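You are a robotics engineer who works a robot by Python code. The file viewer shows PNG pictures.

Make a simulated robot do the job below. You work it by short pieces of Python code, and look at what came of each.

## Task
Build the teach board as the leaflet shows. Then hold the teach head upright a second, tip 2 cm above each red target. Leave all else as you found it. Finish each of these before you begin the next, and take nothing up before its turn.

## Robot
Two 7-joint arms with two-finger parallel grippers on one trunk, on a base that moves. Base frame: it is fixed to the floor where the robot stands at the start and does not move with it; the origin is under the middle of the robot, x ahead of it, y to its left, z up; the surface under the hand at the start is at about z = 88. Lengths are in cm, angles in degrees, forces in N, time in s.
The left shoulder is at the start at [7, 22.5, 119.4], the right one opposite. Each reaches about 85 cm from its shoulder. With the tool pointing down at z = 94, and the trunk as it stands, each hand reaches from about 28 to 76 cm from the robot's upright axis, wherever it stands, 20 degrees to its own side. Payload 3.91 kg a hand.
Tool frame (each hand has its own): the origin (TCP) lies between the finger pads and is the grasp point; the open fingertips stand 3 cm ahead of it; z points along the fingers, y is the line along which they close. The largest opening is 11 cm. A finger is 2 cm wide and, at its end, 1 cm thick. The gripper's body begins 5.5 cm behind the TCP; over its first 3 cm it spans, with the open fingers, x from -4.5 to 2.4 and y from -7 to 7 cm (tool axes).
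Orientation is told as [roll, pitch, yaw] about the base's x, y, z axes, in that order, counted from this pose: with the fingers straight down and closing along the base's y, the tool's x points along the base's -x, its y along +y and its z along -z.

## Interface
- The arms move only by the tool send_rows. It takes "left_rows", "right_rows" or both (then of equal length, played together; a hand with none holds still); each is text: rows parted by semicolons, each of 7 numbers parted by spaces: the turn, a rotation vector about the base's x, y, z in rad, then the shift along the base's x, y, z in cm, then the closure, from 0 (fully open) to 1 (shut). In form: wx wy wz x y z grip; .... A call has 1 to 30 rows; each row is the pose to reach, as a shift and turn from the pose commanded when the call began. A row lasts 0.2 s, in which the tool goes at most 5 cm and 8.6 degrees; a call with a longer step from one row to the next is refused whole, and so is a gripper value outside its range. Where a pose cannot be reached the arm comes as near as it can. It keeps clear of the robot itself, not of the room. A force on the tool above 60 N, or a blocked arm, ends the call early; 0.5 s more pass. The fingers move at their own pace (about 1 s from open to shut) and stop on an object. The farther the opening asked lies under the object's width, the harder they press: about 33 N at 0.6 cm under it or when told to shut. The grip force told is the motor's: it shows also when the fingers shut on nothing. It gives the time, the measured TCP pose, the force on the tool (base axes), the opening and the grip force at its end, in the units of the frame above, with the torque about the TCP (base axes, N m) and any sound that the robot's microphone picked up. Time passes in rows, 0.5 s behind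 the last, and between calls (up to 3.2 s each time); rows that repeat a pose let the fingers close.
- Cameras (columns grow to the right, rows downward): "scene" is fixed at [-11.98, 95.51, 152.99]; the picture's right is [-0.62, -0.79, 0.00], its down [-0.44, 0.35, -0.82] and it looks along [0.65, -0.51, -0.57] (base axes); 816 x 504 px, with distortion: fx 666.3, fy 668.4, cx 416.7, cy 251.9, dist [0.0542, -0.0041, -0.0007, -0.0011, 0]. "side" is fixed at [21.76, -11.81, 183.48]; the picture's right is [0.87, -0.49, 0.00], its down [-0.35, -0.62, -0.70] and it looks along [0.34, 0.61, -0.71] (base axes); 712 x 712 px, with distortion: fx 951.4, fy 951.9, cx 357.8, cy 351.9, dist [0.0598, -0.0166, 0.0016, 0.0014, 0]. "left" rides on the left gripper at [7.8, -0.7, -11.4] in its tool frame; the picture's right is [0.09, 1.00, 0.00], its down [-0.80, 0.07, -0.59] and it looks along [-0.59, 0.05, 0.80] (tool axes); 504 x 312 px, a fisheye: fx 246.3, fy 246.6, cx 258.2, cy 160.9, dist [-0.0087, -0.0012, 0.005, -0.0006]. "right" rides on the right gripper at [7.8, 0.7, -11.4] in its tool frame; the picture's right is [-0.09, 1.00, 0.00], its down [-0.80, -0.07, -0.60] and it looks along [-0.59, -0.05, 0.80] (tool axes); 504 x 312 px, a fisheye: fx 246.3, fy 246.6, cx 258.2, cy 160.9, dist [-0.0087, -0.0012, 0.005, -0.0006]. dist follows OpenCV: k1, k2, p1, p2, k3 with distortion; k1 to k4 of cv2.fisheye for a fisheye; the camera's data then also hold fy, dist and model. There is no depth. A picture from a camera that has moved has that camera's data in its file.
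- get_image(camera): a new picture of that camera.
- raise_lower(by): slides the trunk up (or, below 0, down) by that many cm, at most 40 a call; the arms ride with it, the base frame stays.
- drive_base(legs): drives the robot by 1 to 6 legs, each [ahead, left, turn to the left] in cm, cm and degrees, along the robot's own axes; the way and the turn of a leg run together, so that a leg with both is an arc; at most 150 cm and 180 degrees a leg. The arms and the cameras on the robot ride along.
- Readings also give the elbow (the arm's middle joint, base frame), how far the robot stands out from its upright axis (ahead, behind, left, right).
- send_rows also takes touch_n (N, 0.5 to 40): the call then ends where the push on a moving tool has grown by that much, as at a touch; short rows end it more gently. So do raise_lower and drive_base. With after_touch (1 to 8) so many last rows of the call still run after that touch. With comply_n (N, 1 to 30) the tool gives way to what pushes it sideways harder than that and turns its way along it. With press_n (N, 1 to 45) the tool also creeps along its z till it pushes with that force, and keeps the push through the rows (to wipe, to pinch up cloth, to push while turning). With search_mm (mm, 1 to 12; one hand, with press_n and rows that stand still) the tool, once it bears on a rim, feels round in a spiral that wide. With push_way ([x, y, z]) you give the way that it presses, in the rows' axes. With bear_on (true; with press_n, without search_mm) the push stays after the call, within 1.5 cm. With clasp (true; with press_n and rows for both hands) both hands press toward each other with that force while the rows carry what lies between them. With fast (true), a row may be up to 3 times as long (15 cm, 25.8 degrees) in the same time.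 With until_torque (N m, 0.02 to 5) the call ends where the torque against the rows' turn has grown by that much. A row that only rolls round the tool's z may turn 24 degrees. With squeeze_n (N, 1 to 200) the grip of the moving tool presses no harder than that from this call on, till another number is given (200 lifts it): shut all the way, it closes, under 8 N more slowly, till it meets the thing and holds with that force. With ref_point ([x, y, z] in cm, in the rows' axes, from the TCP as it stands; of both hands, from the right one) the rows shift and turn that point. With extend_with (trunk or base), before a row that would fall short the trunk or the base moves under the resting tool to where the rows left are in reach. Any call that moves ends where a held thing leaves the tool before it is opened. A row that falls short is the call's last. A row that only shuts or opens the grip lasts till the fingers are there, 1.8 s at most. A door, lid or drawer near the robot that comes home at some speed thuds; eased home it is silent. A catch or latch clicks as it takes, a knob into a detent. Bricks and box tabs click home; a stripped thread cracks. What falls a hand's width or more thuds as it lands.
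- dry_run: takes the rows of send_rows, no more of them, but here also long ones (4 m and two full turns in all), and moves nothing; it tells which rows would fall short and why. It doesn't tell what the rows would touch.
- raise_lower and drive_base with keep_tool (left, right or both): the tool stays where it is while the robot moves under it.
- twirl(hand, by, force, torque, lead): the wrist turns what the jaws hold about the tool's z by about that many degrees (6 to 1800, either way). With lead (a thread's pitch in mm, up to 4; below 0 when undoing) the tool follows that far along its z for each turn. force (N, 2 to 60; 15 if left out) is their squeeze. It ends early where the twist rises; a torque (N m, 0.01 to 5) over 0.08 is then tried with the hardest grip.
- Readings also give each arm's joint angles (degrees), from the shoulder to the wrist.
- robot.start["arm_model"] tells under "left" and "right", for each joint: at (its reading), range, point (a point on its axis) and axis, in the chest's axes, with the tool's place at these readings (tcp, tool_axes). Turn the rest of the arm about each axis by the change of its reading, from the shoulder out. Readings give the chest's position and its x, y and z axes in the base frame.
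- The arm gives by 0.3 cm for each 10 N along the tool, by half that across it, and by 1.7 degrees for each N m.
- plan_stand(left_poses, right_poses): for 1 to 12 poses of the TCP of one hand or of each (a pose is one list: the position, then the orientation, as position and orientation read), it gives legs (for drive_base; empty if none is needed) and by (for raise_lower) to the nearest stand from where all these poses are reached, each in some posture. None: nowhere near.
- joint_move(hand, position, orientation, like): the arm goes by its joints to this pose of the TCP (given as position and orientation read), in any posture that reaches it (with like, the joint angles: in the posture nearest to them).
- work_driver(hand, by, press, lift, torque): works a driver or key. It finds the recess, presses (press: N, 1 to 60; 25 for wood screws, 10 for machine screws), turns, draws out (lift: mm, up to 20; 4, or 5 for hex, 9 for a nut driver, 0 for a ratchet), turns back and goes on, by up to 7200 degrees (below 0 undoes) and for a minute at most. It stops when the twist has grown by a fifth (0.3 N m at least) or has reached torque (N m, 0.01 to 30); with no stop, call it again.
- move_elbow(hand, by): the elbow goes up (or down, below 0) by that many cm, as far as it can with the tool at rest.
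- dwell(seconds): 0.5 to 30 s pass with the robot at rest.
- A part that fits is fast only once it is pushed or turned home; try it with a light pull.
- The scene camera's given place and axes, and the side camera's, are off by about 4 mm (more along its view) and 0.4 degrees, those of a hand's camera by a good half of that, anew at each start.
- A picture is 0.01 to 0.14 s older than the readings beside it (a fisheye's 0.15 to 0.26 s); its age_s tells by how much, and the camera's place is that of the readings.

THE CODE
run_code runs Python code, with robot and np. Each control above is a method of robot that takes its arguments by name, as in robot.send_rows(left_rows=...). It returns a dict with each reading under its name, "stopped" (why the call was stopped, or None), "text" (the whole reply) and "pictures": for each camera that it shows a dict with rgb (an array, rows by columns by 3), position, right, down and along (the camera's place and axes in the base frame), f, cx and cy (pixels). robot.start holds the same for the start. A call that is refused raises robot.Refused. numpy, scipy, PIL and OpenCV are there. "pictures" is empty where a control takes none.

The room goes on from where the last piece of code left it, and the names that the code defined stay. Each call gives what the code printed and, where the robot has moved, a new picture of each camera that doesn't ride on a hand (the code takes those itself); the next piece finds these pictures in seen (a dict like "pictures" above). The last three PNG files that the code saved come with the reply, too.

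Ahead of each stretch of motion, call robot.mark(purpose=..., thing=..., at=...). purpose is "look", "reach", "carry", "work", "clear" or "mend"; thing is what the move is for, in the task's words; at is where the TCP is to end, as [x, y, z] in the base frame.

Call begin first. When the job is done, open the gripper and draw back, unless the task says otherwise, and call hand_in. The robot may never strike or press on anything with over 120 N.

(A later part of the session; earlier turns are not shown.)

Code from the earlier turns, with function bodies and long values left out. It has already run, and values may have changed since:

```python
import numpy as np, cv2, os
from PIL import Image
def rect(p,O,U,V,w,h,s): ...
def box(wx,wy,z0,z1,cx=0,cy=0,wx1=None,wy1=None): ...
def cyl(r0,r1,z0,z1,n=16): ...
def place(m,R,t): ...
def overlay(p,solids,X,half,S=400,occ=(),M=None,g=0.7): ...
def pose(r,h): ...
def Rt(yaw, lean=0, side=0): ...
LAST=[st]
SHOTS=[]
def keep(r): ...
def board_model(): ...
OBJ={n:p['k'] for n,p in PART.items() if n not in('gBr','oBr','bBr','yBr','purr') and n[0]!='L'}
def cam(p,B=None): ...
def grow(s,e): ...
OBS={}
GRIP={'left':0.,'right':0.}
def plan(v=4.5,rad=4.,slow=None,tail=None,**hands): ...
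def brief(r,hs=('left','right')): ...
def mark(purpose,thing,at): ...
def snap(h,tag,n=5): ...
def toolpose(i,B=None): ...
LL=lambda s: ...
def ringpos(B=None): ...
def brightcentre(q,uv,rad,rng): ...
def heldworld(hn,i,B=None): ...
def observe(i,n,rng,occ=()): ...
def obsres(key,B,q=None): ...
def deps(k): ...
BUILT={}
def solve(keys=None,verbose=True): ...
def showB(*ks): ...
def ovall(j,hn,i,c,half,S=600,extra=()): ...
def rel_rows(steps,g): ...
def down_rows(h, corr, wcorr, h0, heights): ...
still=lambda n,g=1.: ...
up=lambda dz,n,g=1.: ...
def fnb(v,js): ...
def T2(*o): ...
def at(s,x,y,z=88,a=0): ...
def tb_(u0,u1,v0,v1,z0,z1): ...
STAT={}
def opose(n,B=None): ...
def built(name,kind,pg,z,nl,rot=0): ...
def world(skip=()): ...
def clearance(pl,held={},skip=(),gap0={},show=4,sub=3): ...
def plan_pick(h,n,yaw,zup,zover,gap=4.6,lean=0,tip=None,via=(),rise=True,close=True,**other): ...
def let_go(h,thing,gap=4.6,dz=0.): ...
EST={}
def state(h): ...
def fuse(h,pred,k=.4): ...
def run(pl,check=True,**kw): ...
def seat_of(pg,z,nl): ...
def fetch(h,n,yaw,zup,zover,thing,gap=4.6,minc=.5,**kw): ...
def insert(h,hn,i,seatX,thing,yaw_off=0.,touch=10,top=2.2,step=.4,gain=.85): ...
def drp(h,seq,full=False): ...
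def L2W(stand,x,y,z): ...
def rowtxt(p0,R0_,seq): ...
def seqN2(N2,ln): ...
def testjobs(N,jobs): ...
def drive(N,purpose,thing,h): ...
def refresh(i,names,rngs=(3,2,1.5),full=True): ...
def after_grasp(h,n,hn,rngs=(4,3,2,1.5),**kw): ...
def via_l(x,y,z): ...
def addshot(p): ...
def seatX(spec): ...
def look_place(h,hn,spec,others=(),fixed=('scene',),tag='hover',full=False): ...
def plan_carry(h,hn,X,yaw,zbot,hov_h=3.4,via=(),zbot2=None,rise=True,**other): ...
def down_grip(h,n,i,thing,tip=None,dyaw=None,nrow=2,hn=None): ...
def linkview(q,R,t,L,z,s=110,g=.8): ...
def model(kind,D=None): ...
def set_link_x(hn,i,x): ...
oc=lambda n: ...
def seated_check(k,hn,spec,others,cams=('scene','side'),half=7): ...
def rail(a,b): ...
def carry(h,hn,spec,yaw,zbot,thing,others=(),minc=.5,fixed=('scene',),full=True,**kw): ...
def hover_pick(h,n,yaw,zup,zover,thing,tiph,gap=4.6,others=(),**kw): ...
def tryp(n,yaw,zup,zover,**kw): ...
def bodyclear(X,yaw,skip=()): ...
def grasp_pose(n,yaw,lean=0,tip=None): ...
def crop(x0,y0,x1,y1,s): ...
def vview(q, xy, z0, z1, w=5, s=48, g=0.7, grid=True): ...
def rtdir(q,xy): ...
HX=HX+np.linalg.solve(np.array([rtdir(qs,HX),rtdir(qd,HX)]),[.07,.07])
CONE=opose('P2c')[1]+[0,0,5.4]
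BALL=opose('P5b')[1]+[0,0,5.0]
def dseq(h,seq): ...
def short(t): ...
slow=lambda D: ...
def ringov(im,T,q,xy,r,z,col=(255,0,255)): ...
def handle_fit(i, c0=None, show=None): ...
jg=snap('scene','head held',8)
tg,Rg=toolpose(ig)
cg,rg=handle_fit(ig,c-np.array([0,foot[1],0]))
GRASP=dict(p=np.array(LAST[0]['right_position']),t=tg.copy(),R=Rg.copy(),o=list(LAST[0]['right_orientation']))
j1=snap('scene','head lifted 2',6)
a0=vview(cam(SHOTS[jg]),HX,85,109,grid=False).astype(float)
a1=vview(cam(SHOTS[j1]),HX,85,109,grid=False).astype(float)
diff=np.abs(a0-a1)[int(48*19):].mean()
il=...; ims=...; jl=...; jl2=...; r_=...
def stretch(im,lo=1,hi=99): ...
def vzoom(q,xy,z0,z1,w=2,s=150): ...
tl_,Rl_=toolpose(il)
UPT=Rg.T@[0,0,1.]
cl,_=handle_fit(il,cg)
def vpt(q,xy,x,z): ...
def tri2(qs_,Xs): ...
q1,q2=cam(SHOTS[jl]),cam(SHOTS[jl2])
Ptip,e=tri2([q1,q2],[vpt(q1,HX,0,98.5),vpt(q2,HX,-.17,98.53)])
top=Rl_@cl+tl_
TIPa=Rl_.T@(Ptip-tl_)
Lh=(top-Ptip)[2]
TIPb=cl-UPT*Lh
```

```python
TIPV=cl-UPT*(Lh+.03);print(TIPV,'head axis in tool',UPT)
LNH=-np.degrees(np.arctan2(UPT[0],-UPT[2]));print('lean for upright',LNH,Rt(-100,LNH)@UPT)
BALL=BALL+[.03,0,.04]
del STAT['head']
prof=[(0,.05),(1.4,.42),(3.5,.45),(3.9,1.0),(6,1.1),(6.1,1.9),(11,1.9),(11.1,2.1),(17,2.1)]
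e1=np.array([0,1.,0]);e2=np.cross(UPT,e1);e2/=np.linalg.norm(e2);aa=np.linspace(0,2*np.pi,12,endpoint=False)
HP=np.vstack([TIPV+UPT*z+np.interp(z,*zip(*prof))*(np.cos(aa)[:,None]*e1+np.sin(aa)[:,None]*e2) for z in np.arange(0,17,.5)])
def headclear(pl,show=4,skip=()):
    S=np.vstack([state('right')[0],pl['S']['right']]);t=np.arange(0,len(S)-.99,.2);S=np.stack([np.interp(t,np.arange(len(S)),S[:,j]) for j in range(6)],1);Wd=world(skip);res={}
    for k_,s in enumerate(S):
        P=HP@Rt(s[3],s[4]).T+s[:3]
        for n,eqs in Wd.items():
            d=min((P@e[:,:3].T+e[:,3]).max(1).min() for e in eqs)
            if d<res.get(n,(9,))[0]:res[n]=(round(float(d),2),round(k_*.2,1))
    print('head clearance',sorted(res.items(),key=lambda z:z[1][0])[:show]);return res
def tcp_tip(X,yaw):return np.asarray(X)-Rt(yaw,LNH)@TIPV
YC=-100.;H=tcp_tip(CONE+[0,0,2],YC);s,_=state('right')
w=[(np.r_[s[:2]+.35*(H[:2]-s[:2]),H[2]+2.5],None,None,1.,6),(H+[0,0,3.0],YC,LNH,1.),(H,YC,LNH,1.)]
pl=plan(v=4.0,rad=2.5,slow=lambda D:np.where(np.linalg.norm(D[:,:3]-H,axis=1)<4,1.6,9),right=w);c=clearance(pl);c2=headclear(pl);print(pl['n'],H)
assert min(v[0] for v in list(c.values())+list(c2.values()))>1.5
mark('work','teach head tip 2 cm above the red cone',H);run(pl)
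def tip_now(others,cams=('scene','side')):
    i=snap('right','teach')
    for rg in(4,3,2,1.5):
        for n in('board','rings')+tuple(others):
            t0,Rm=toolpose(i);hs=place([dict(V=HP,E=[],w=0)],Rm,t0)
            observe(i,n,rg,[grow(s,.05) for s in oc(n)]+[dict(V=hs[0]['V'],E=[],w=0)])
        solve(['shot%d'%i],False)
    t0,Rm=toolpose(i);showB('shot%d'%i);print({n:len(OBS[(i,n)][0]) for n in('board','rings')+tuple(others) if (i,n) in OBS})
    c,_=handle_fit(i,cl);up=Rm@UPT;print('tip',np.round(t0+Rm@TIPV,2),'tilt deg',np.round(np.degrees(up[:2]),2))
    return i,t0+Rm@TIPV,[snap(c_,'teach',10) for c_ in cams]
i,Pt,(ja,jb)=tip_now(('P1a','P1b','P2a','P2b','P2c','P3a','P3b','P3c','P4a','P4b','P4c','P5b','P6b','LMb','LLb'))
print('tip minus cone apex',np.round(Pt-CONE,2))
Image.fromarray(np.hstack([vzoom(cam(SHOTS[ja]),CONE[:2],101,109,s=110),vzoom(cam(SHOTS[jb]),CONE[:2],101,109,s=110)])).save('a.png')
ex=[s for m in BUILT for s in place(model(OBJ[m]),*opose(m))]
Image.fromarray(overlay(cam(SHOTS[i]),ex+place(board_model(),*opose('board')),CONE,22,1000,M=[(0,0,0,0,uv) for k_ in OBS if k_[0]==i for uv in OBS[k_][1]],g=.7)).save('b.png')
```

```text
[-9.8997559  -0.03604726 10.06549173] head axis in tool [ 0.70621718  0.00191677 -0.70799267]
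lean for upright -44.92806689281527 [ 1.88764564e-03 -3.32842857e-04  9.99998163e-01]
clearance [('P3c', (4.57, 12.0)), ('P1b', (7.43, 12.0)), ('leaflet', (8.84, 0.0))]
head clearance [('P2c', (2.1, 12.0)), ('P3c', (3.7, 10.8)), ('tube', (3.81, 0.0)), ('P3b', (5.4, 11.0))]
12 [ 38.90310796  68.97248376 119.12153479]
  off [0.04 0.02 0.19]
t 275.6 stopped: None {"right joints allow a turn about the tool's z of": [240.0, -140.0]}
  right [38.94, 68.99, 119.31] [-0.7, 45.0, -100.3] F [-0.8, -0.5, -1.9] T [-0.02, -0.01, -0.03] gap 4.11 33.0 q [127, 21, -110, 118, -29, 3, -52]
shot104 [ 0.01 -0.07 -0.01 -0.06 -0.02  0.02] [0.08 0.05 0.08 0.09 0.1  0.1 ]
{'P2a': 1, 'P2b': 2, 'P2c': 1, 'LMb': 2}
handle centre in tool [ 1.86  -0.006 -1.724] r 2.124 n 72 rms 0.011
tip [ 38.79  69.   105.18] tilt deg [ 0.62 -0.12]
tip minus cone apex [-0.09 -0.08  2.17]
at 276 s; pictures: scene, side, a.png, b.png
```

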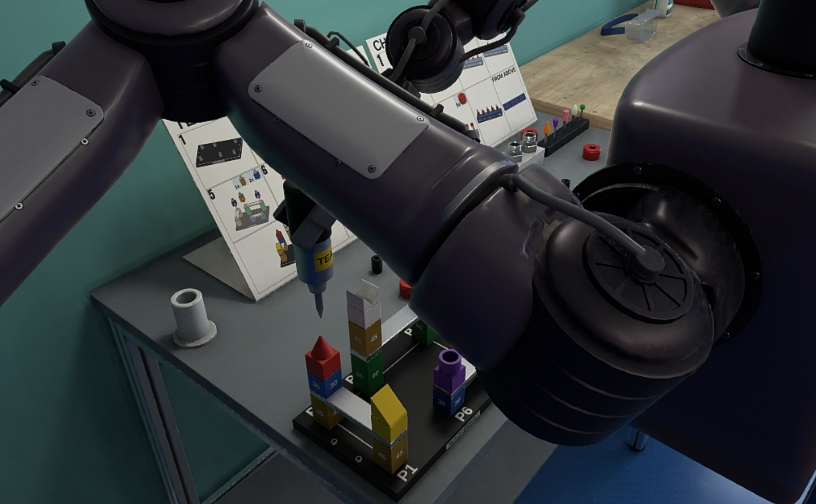

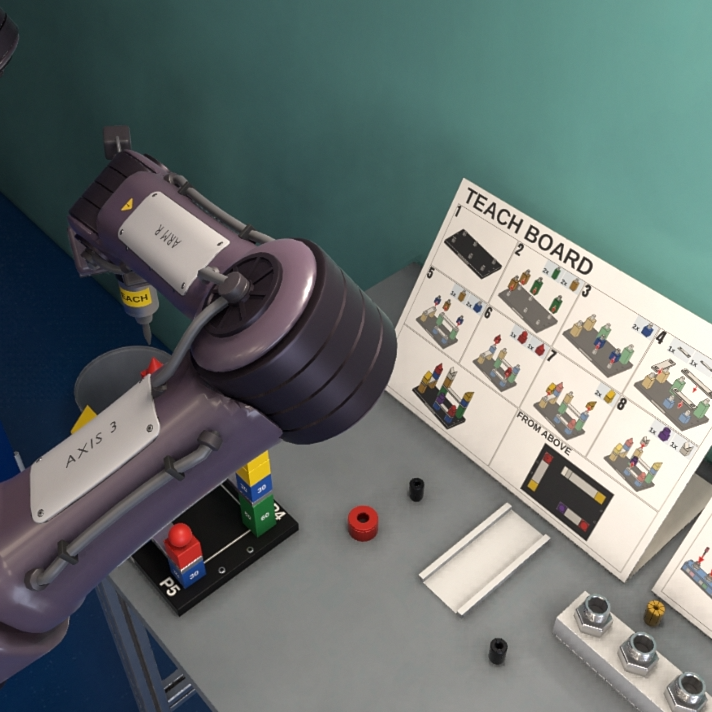

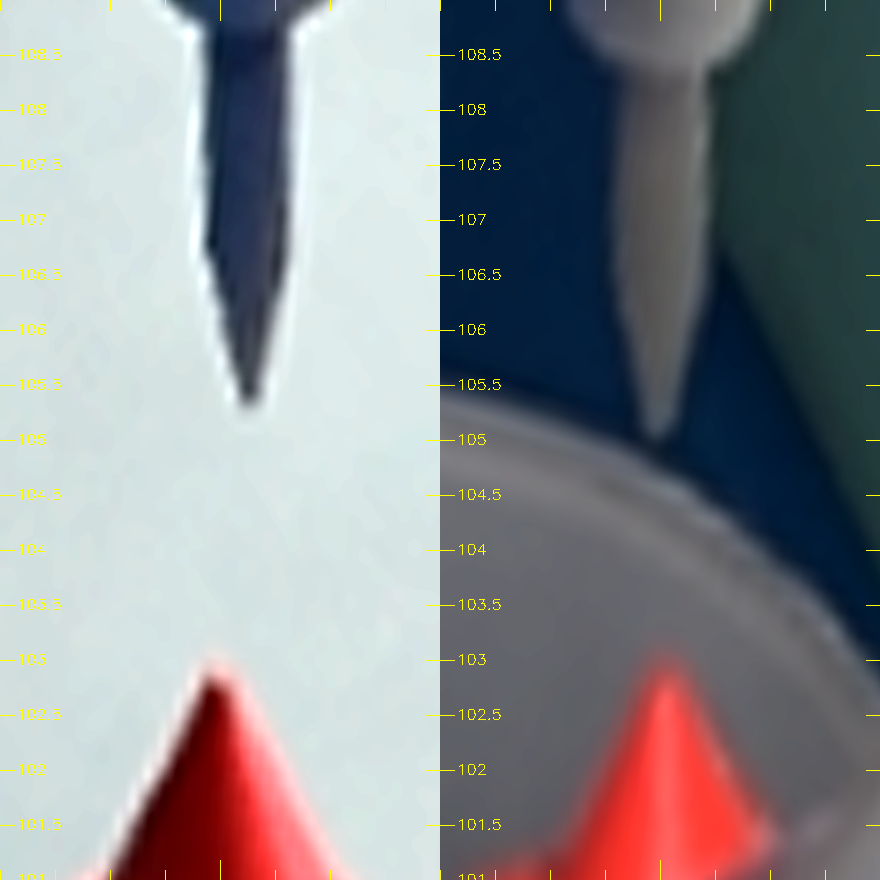

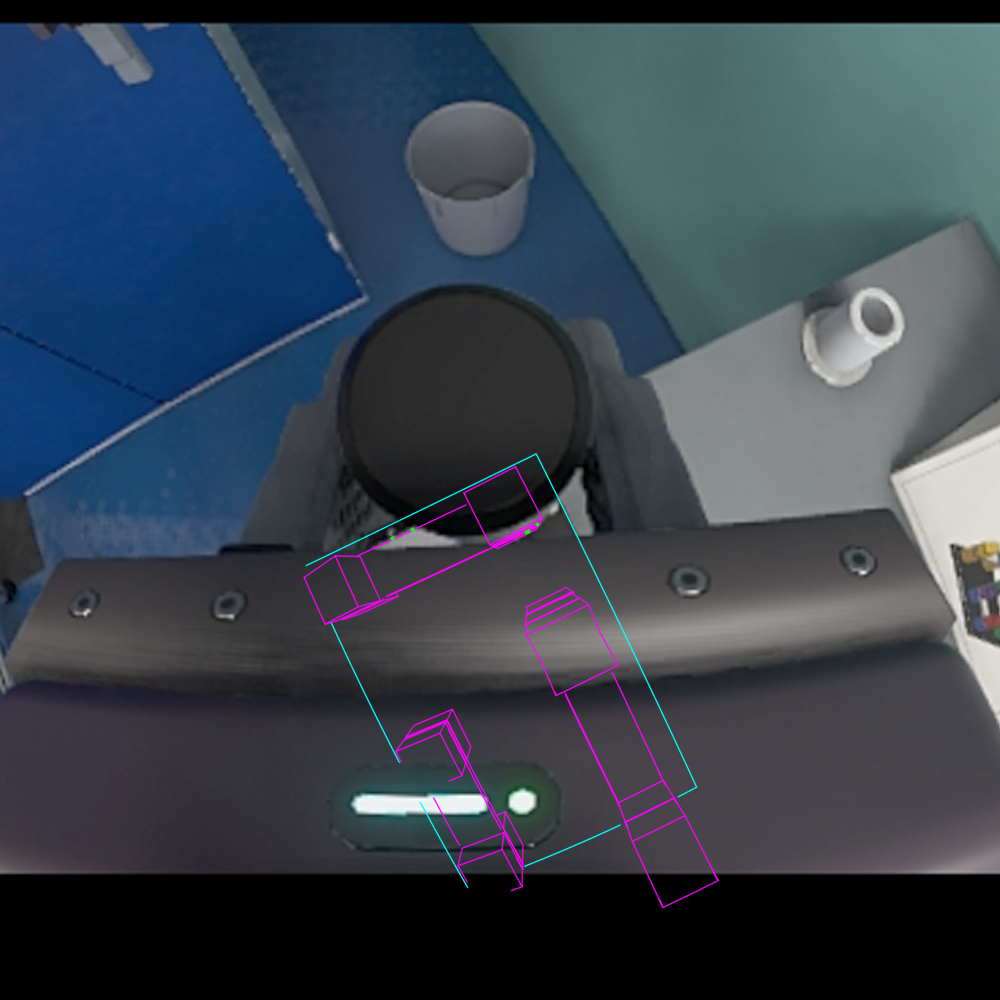

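```python
for key in [key for key in OBS if key[0]==i]:OBS.pop(key)
qa,qb=cam(SHOTS[ja]),cam(SHOTS[jb]);xy=CONE[:2]
Pt,e1_=tri2([qa,qb],[vpt(qa,xy,.26,105.28),vpt(qb,xy,-.02,104.97)]);Pa,e2_=tri2([qa,qb],[vpt(qa,xy,-.03,102.95),vpt(qb,xy,.06,103.0)]);off=Pt-Pa;print(Pt,Pa,off,e1_,e2_)
p_,R_=pose(LAST[0],'right');print('tip in tool by cameras',R_.T@(Pt-p_),TIPV)
dv=np.array([0,0,2.])-off
mark('work','teach head tip 2 cm above the red cone',p_+dv)
r_=keep(robot.send_rows(right_rows=rel_rows([(np.zeros(3),dv*.6),(np.zeros(3),dv)],1.)));brief(r_,['right'])
ja,jb=snap('scene','teach',10),snap('side','teach',10)
Image.fromarray(np.hstack([vzoom(cam(SHOTS[ja]),CONE[:2],101,109,s=110),vzoom(cam(SHOTS[jb]),CONE[:2],101,109,s=110)])).save('a.png')
```

```text
[ 38.81176808  68.81818633 105.23088775] [ 38.93664811  69.10119178 102.94157198] [-0.12488002 -0.28300546  2.28931577] [0.004, 0.004] [0.023, 0.023]
tip in tool by cameras [-10.09118119   0.02452949   9.8201235 ] [-9.8997559  -0.03604726 10.06549173]
t 276.4 stopped: None {"right joints allow a turn about the tool's z of": [240.0, -140.0]}
  right [38.88, 69.2, 119.04] [-0.7, 45.2, -100.4] F [0.9, 0.7, -2.9] T [-0.01, 0.01, 0.01] gap 4.11 33.6 q [127, 21, -110, 117, -29, 2, -52]
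at 276 s; pictures: scene, side, a.png
```

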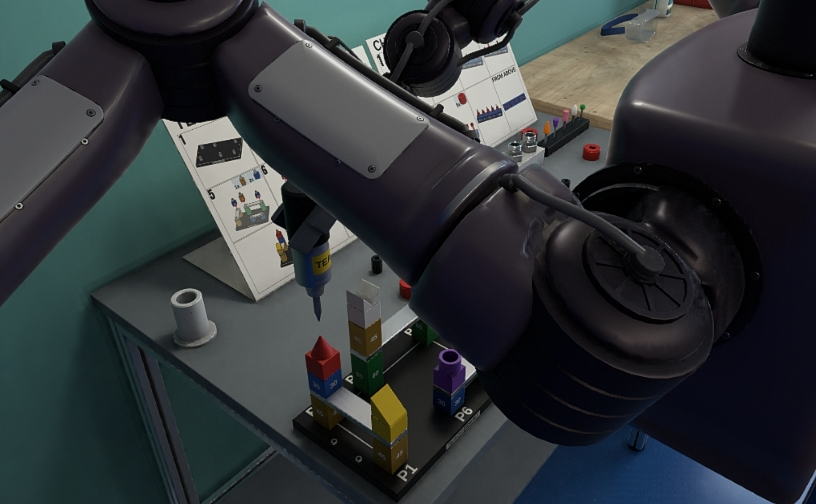

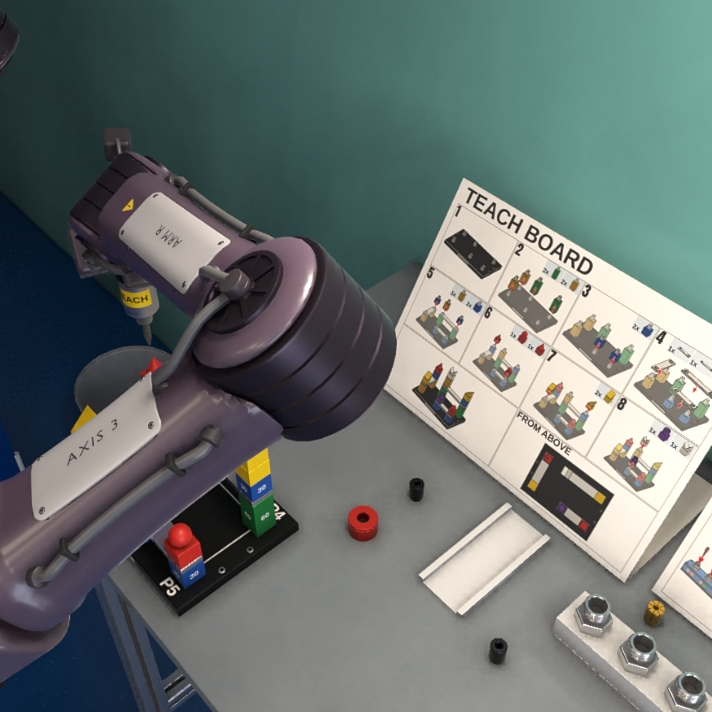

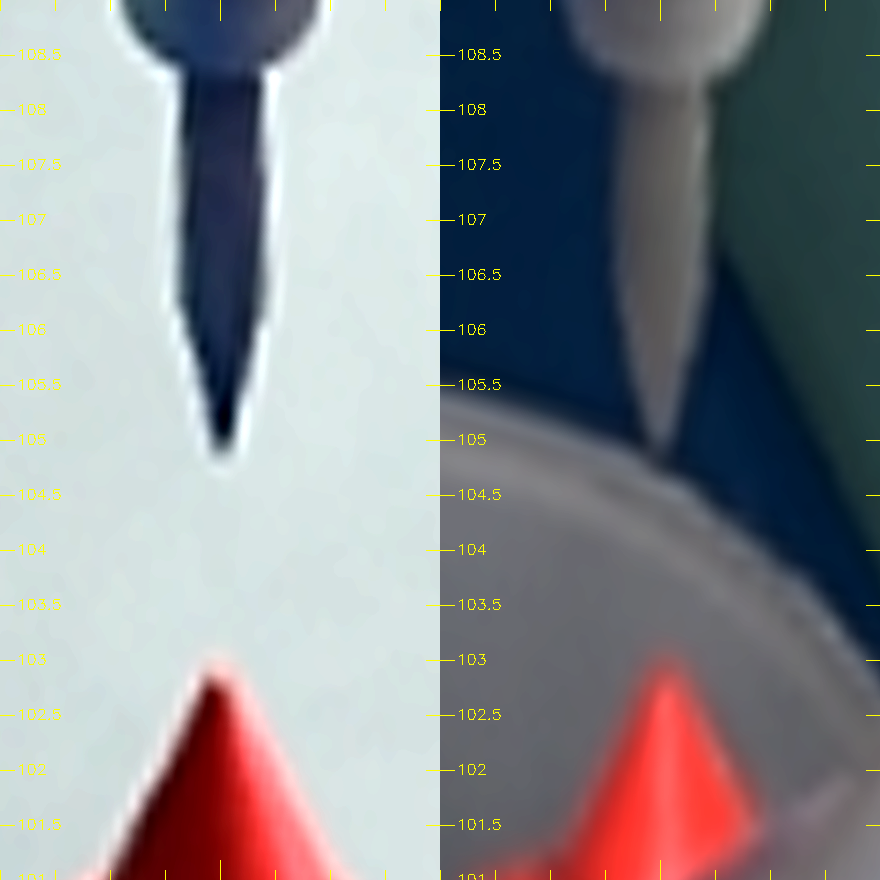

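```python
r_=keep(robot.dwell(seconds=1.5));brief(r_,['right'])
qa,qb=cam(SHOTS[ja]),cam(SHOTS[jb]);Pt2,e1_=tri2([qa,qb],[vpt(qa,xy,.02,104.83),vpt(qb,xy,.01,104.85)]);print('tip minus apex',np.round(Pt2-Pa,2))
p_,R_=pose(LAST[0],'right');t3=R_.T@(Pt2-p_);print(t3)
TIPV=np.mean([TIPa,[-10.091,.0245,9.820],t3],0);print(TIPV)
EST['right']=Pt2-R_@TIPV
YB=-70.;H=tcp_tip(BALL+[0,0,2],YB);s,_=state('right')
w=[(s[:3]+[0,0,3.0],s[3],s[4],1.),(np.r_[H[:2],s[2]+1.5],YB,LNH,1.),(H,YB,LNH,1.)]
pl=plan(v=4.0,rad=2.5,slow=lambda D:np.where(np.linalg.norm(D[:,:3]-H,axis=1)<4,1.6,9),right=w);c=clearance(pl);c2=headclear(pl);print(pl['n'],H,robot.dry_run(**pl['rows'])['text'][:300])
```

```text
t 277.9 stopped: None {'left_mean force': [-0.07, -0.05, 0.18], 'right_mean force': [-0.01, -0.01, -2.67]}
  right [38.87, 69.21, 119.05] [-0.7, 45.0, -100.2] F [1.0, -0.4, -2.6] T [-0.01, 0.0, -0.02] gap 4.11 33.3 q [127, 21, -110, 117, -29, 2, -52]
tip minus apex [-0.05 -0.03  1.9 ]
[-10.14391553   0.15958335   9.94715058]
[-10.09290843   0.06861261   9.88236313]
clearance [('P3c', (4.67, 0.3)), ('P4c', (5.48, 10.0)), ('P1b', (7.36, 0.0))]
head clearance [('P3c', (1.07, 2.6)), ('P2c', (1.95, 0.0)), ('P5b', (2.04, 11.0)), ('P3b', (4.7, 4.2))]
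11 [ 33.06629566  48.53210871 114.26909568] every row is in reach
at 278 s; pictures: scene, side
```

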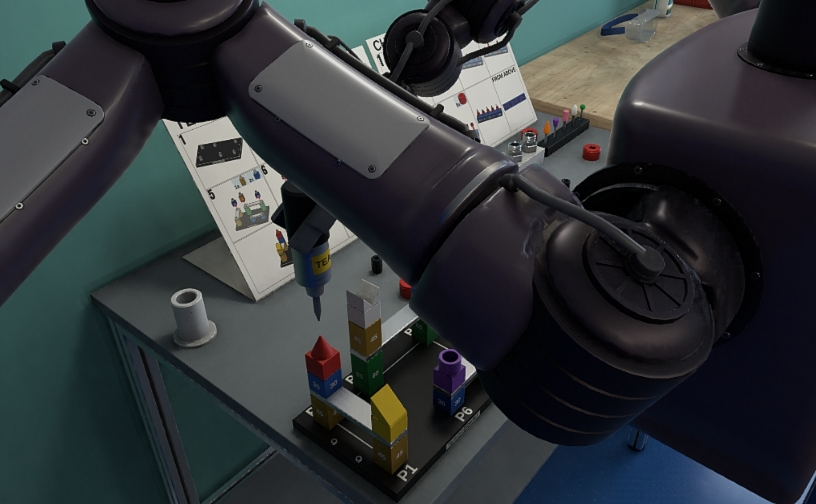

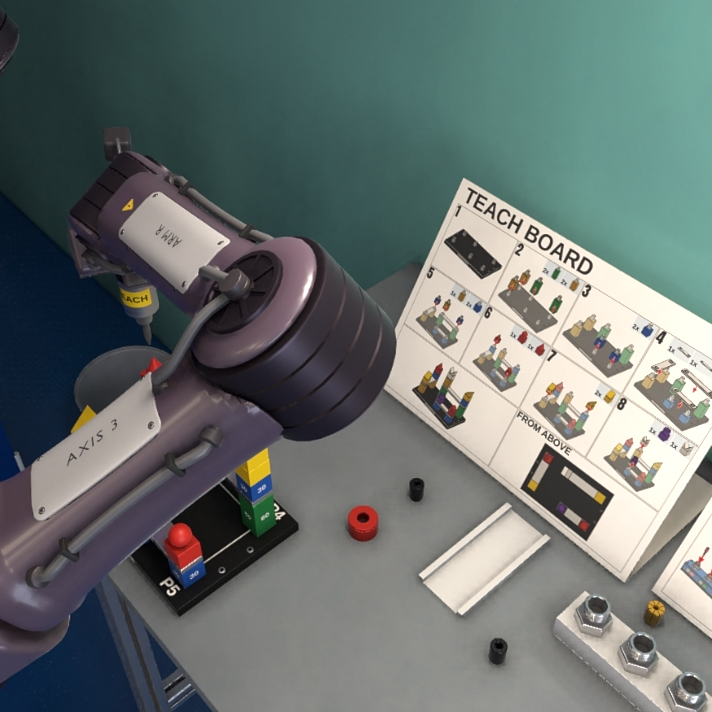

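```python
w=[(s[:3]+[-4.2,-4.0,2.6],None,None,1.,4),(np.r_[H[:2],H[2]+4.5],YB,LNH,1.),(H,YB,LNH,1.)]
pl=plan(v=4.0,rad=2.5,slow=lambda D:np.where(np.linalg.norm(D[:,:3]-H,axis=1)<4,1.6,9),right=w);c=clearance(pl);c2=headclear(pl);print(pl['n'])
assert min(v[0] for v in list(c.values())+list(c2.values()))>1.5
mark('work','teach head tip 2 cm above the red ball',H);run(pl)
p_,R_=pose(LAST[0],'right');print('tip minus ball top by readings',np.round(p_+R_@TIPV-BALL,2),'tilt',np.round(np.degrees((R_@UPT)[:2]),2))
i=snap('right','teach ball');ja,jb=snap('scene','teach',10),snap('side','teach',10);handle_fit(i,cl)
Image.fromarray(np.hstack([vzoom(cam(SHOTS[ja]),BALL[:2],95,104,s=100),vzoom(cam(SHOTS[jb]),BALL[:2],95,104,s=100)])).save('a.png')
Image.fromarray(overlay(cam(SHOTS[i]),ex+place(board_model(),*opose('board')),BALL+[0,8,0],22,1000,g=.7,occ=place([box(4.4,11.2,-10.3,-5.5)],R_,p_))).save('b.png')
```

```text
clearance [('P3c', (4.48, 1.7)), ('P4c', (5.48, 9.0)), ('P1b', (7.36, 0.0))]
head clearance [('P2c', (1.95, 0.0)), ('P5b', (2.04, 10.0)), ('P3c', (2.1, 2.2)), ('P1b', (3.43, 2.6))]
10
  off [ 0.    0.05 -0.03]
t 280.9 stopped: None {"right joints allow a turn about the tool's z of": [270.0, -70.0]}
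  right [33.07, 48.58, 114.24] [0.1, 44.7, -70.2] F [-0.3, -0.2, -4.3] T [-0.03, -0.02, -0.02] gap 4.11 32.7 q [128, 65, -123, 140, -35, 27, -102]
tip minus ball top by readings [0.04 0.   1.97] tilt [-0.04  0.23]
handle centre in tool [ 1.859e+00  1.000e-03 -1.725e+00] r 2.129 n 72 rms 0.009
at 281 s; pictures: scene, side, a.png, b.png
```

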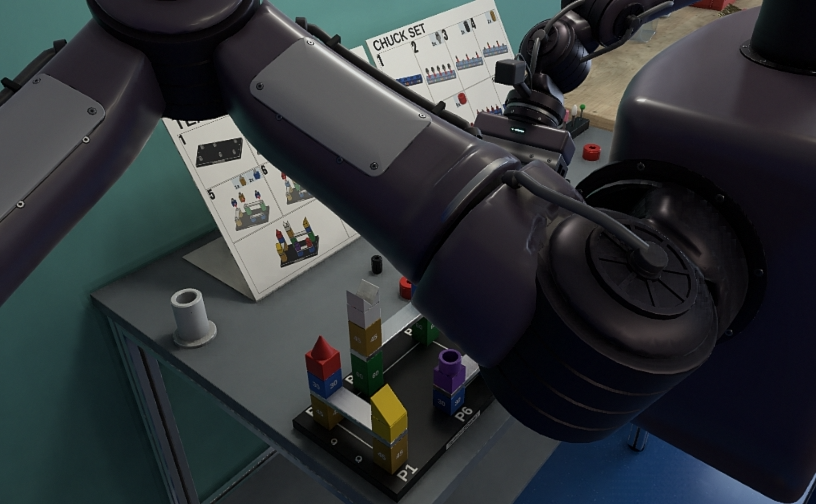

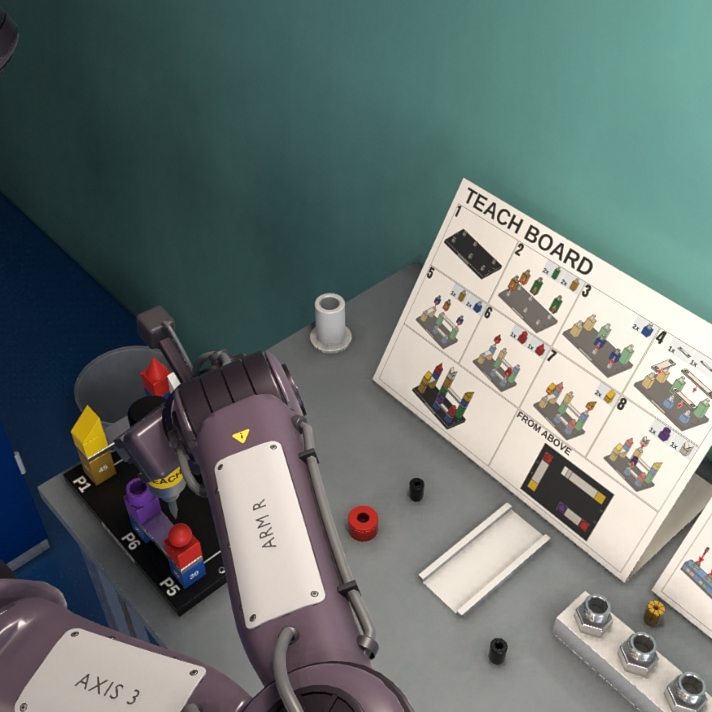

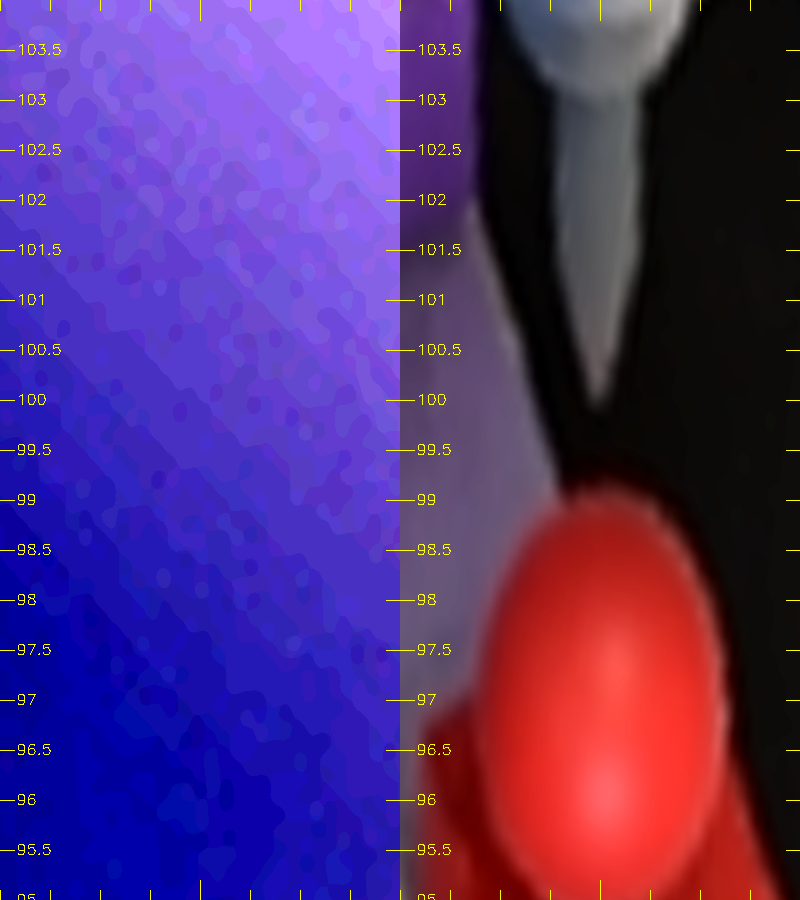

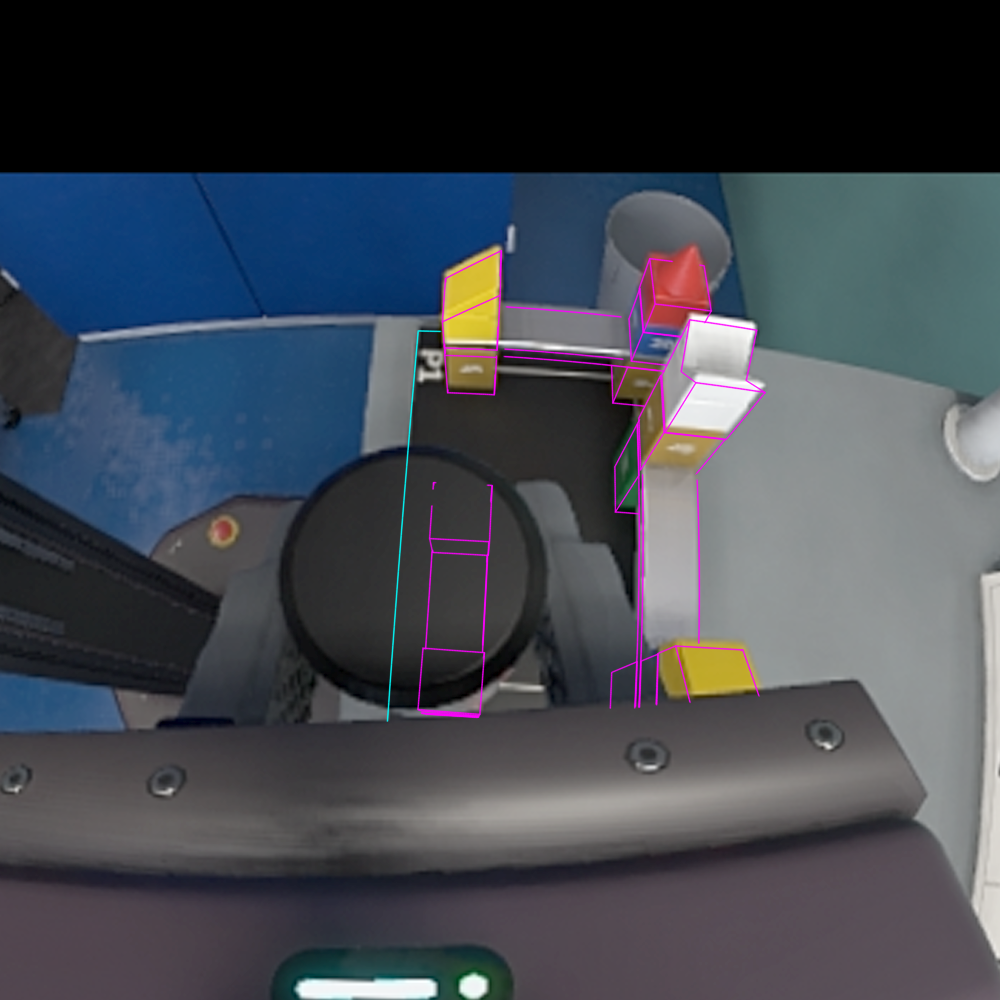

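```python
names=('P1a','P1b','P2a','P2b','P2c','P3a','P3b','P3c','P4c','LMb')
for rg in(4,3,2,1.5):
    t0,Rm=toolpose(i);hs=dict(V=HP@Rm.T+t0,E=[],w=0)
    for n in('board',)+names:observe(i,n,rg,[grow(s,.05) for s in oc(n)]+[grow(hs,.15)])
    solve(['shot%d'%i],False)
showB('shot%d'%i);t0,Rm=toolpose(i);Pt=t0+Rm@TIPV;print('tip minus ball top by hand camera',np.round(Pt-BALL,2))
q=cam(SHOTS[jb]);X=vpt(q,BALL[:2],-.03,99.93);d=X-q['position'];d/=np.linalg.norm(d);Pf=q['position']+d*((Pt-q['position'])@d);print('on the side camera ray',np.round(Pf-BALL,2))
assert np.abs(Pf-BALL-[0,0,2]).max()<.25
r_=keep(robot.dwell(seconds=1.5));brief(r_,['right'])
```

```text
shot109 [ 0.05 -0.19 -0.1  -0.17 -0.02 -0.08] [0.03 0.03 0.04 0.07 0.08 0.07]
tip minus ball top by hand camera [ 0.11 -0.32  1.86]
on the side camera ray [-0.06 -0.13  1.98]
t 282.4 stopped: None {'left_mean force': [0.19, -0.03, 0.15], 'right_mean force': [0.0, -0.01, -2.85]}
  right [33.06, 48.56, 114.23] [0.1, 44.7, -70.3] F [-0.8, -0.1, -2.7] T [-0.01, 0.02, -0.01] gap 4.11 33.2 q [128, 65, -123, 140, -35, 27, -102]
at 282 s; pictures: scene, side
```

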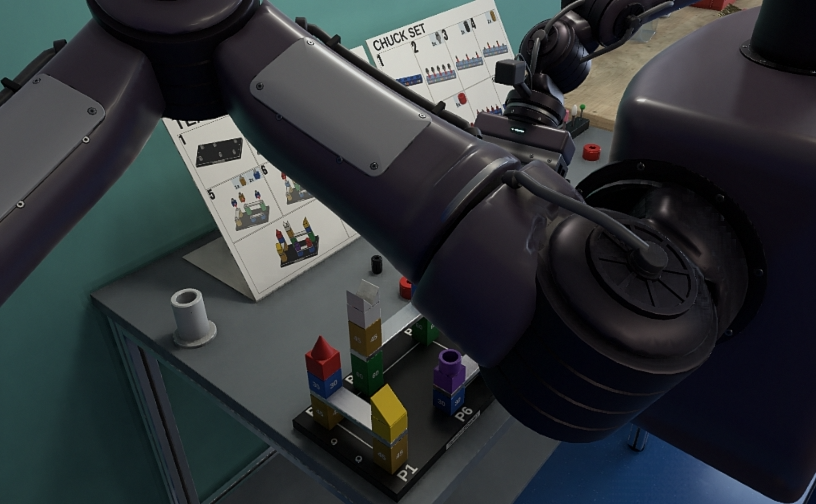

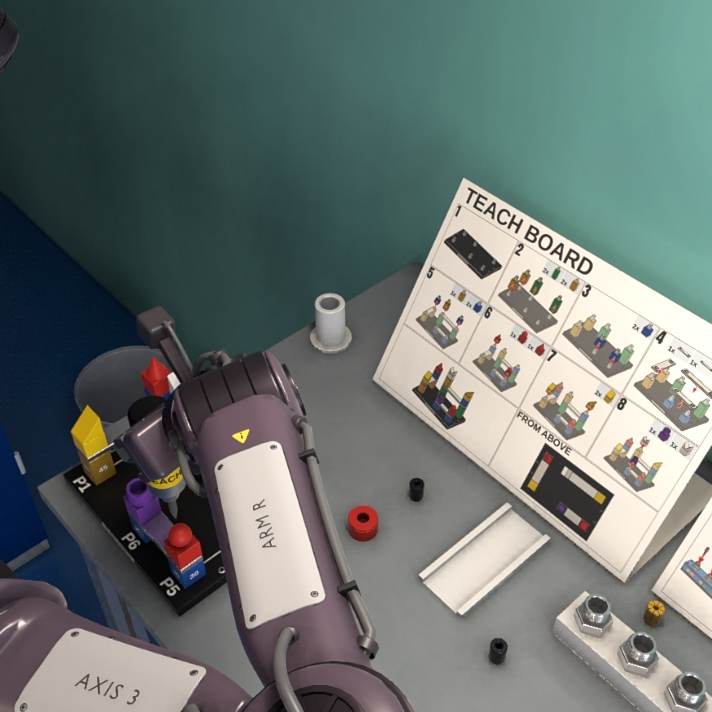

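```python
for key in [key for key in OBS if key[0]==i]:OBS.pop(key)
G0=(GRASP['p']+GRASP['t'])/2;H=G0+[0,0,8.3];s,_=state('right')
w=[(s[:3]+[0,0,7.0],s[3],s[4],1.,3),(np.r_[s[:2]+.5*(H[:2]-s[:2]),s[2]+7.0],None,None,1.,6),(H+[0,0,4.5],-130.1,LNH,1.),(H,-130.1,LNH,1.)]
pl=plan(v=4.2,rad=2.5,slow=lambda D:np.where(np.linalg.norm(D[:,:3]-H,axis=1)<4,1.8,np.where(np.linalg.norm(D[:,:3]-s[:3],axis=1)<3,2.6,9)),right=w);c=clearance(pl);c2=headclear(pl);print(pl['n'])
assert min(v[0] for v in list(c.values())+list(c2.values()))>1.5
mark('carry','teach head back into its holder',G0);run(pl)
ja,jb=snap('scene','return',10),snap('side','return',10)
Image.fromarray(np.hstack([vzoom(cam(SHOTS[ja]),HX,92.5,102,w=3,s=95),vzoom(cam(SHOTS[jb]),HX,92.5,102,w=3,s=95)])).save('a.png')
```

```text
clearance [('P3c', (4.77, 4.7)), ('P4c', (5.52, 0.0)), ('leaflet', (8.51, 16.0)), ('P1b', (8.74, 5.7))]
head clearance [('P5b', (2.03, 0.0)), ('tube', (2.32, 16.0)), ('P3c', (2.35, 6.4)), ('P4c', (4.6, 3.6))]
16
  off [0.19 0.06 0.1 ]
t 286.6 stopped: None {"right joints allow a turn about the tool's z of": [300.0, -140.0]}
  right [65.85, 75.38, 111.24] [0.0, 44.9, -130.1] F [-0.1, 0.3, -2.3] T [0.02, -0.01, 0.0] gap 4.11 33.0 q [104, -3, -116, 58, -34, 4, -56]
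at 287 s; pictures: scene, side, a.png
```

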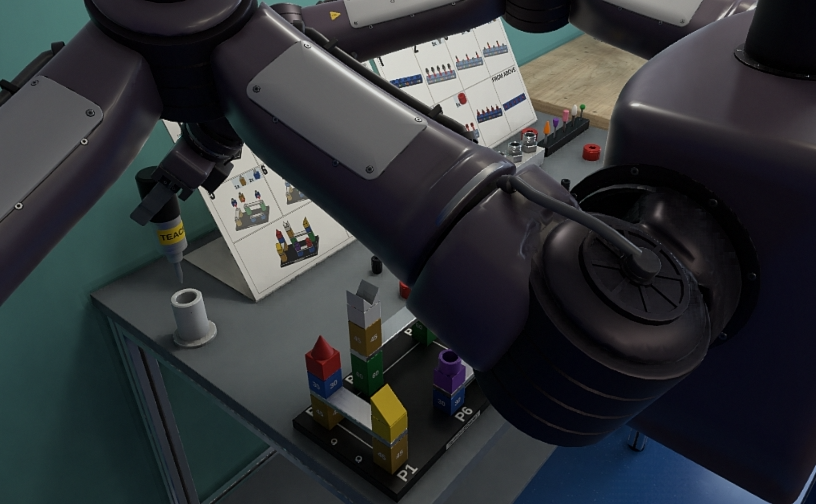

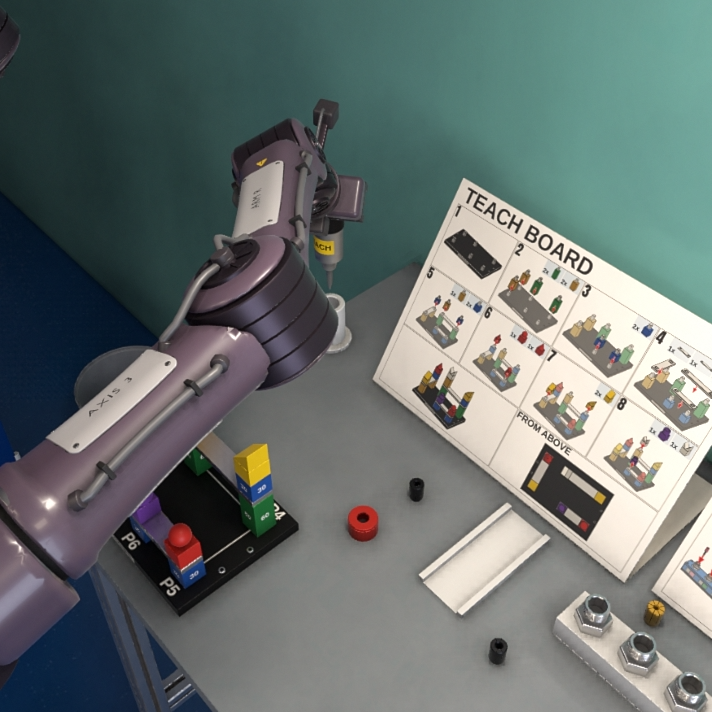

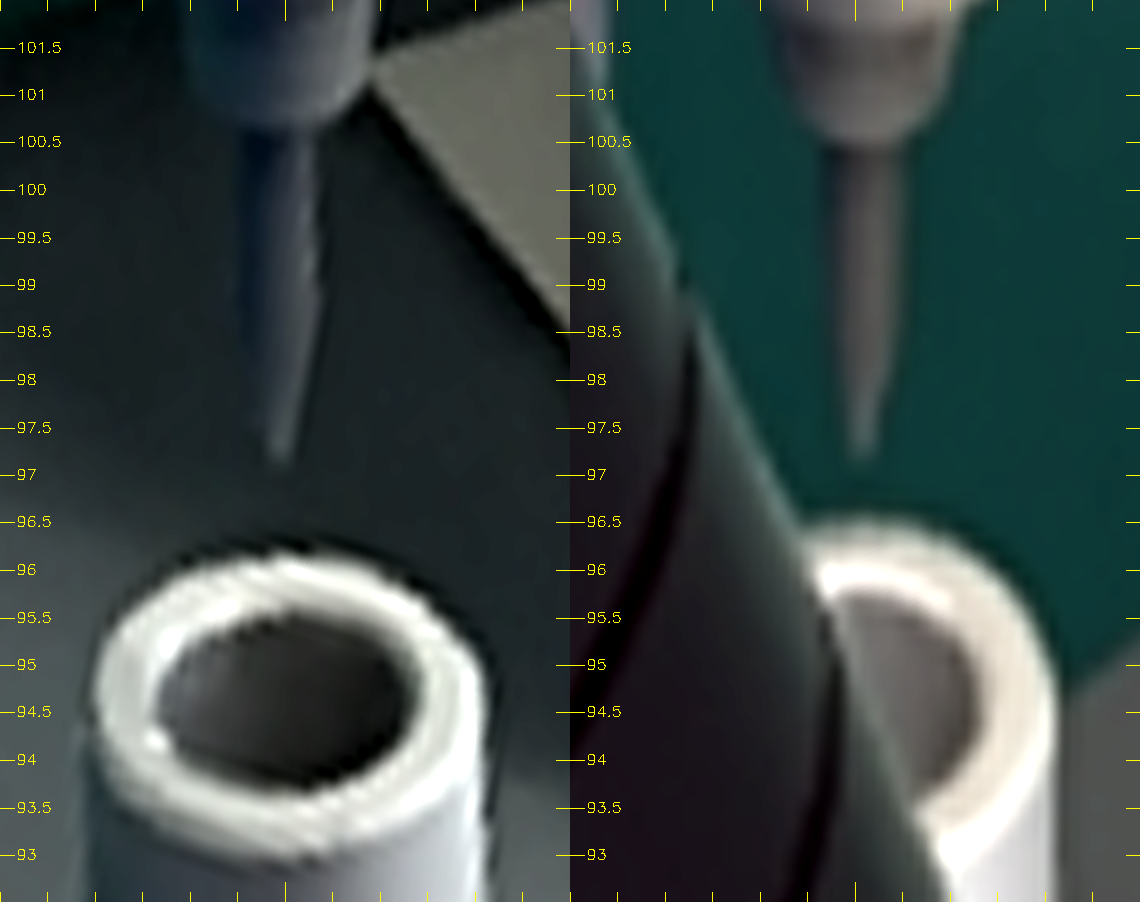

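```python
qa,qb=cam(SHOTS[ja]),cam(SHOTS[jb]);cxy=-np.linalg.solve(np.array([rtdir(qa,HX),rtdir(qb,HX)]),[-.09,.09]);print(cxy)
zs=[1.2,2.6,4.0,5.4,6.6,7.4,7.9,8.25,8.55,8.85,9.1]
mark('carry','teach head back into its holder',G0)
r_=keep(robot.send_rows(right_rows=rel_rows([(np.zeros(3),np.r_[cxy,-z]) for z in zs],1.),touch_n=6));brief(r_,['right'])
print('from the pose of the grasp',np.round(np.array(r_['right_position'])-G0,2))
j1=snap('scene','head back',8)
Image.fromarray(np.hstack([vview(cam(SHOTS[jg]),HX,85,109),vview(cam(SHOTS[j1]),HX,85,109)])).save('a.png')
```

```text
[-0.13090096 -0.05876406]
t 291.1 stopped: stopped in row 11 (right hand): the force on the tool changed by as much as was asked; the commanded pose now lies on the row's line, as far along as the tool got {"right joints allow a turn about the tool's z of": [270.0, -140.0], 'stopped in row 11 (right hand)': "the force on the tool changed by as much as was asked; the commanded pose now lies on the row's line, as far along as the tool got"}
  right [65.64, 75.13, 102.86] [0.1, 45.1, -130.0] F [1.4, 0.8, -1.7] T [0.05, -0.01, 0.01] gap 4.11 33.3 q [96, -5, -121, 56, -26, -1, -58]
from the pose of the grasp [-0.02 -0.19  0.02]
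at 291 s; pictures: scene, side, a.png
```

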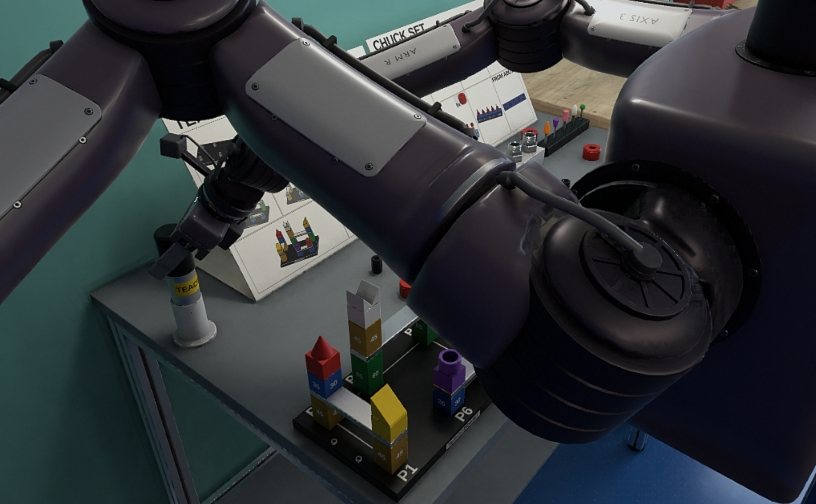

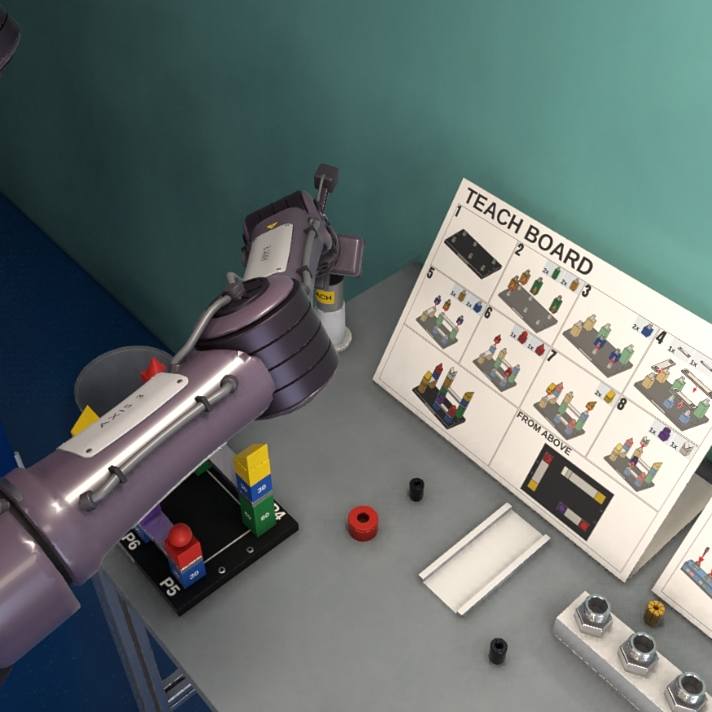

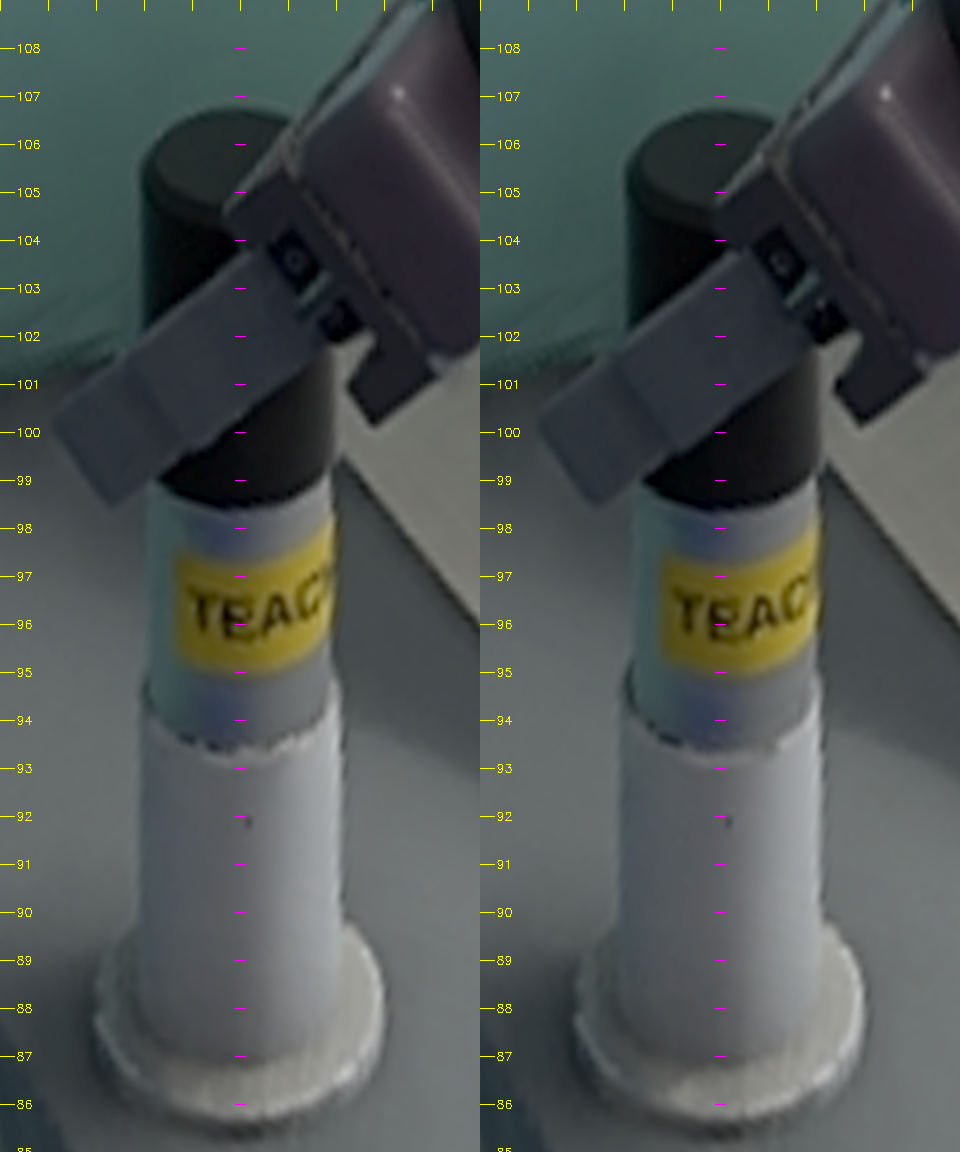

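```python
STAT['head']=place([cyl(2.1,2.1,94.7,105.65)],np.eye(3),np.r_[HX,0])[0]
EST['right']=np.array(LAST[0]['right_position'])
let_go('right','teach head in its holder',6.6)
s,Rm=state('right');E=np.array([50,24,113.])
w=[(s[:3]-11*Rm[:,2],s[3],s[4],GRIP['right']),(np.array([56,52,115.]),None,None,None,6),(E,-150,-10,GRIP['right'])]
pl=plan(v=4.5,rad=3,slow=lambda D:np.where(np.linalg.norm(D[:,:3]-s[:3],axis=1)<6,2.4,9),right=w);c=clearance(pl,show=6);print(pl['n'])
assert min(v[0] for v in c.values())>.9
mark('clear','teach head and board',E);run(pl)
```

```text
t 291.9 stopped: None {'left_mean force': [-0.06, 0.06, -0.18], 'right_mean force': [0.08, 0.13, -0.79], "right joints allow a turn about the tool's z of": [270.0, -140.0]}
  right [65.64, 75.15, 102.74] [0.1, 45.0, -130.1] F [-1.0, -0.3, -0.2] T [0.0, 0.01, 0.0] gap 6.63 0.0 q [96, -5, -121, 56, -26, -1, -58]
clearance [('head', (1.13, 0.0)), ('P4c', (4.78, 10.7)), ('leaflet', (5.29, 0.3)), ('tube', (5.33, 0.0)), ('P3c', (5.43, 7.0))]
16
  off [-0.14  0.03  0.05]
t 296.2 stopped: None {"right joints allow a turn about the tool's z of": [230.0, -100.0]}
  right [49.86, 24.03, 113.05] [0.1, 10.2, -149.7] F [-0.4, 0.5, 0.6] T [-0.02, 0.01, -0.01] gap 6.63 0.0 q [140, 71, -129, 118, -82, 13, -66]
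at 296 s; pictures: scene, side
```

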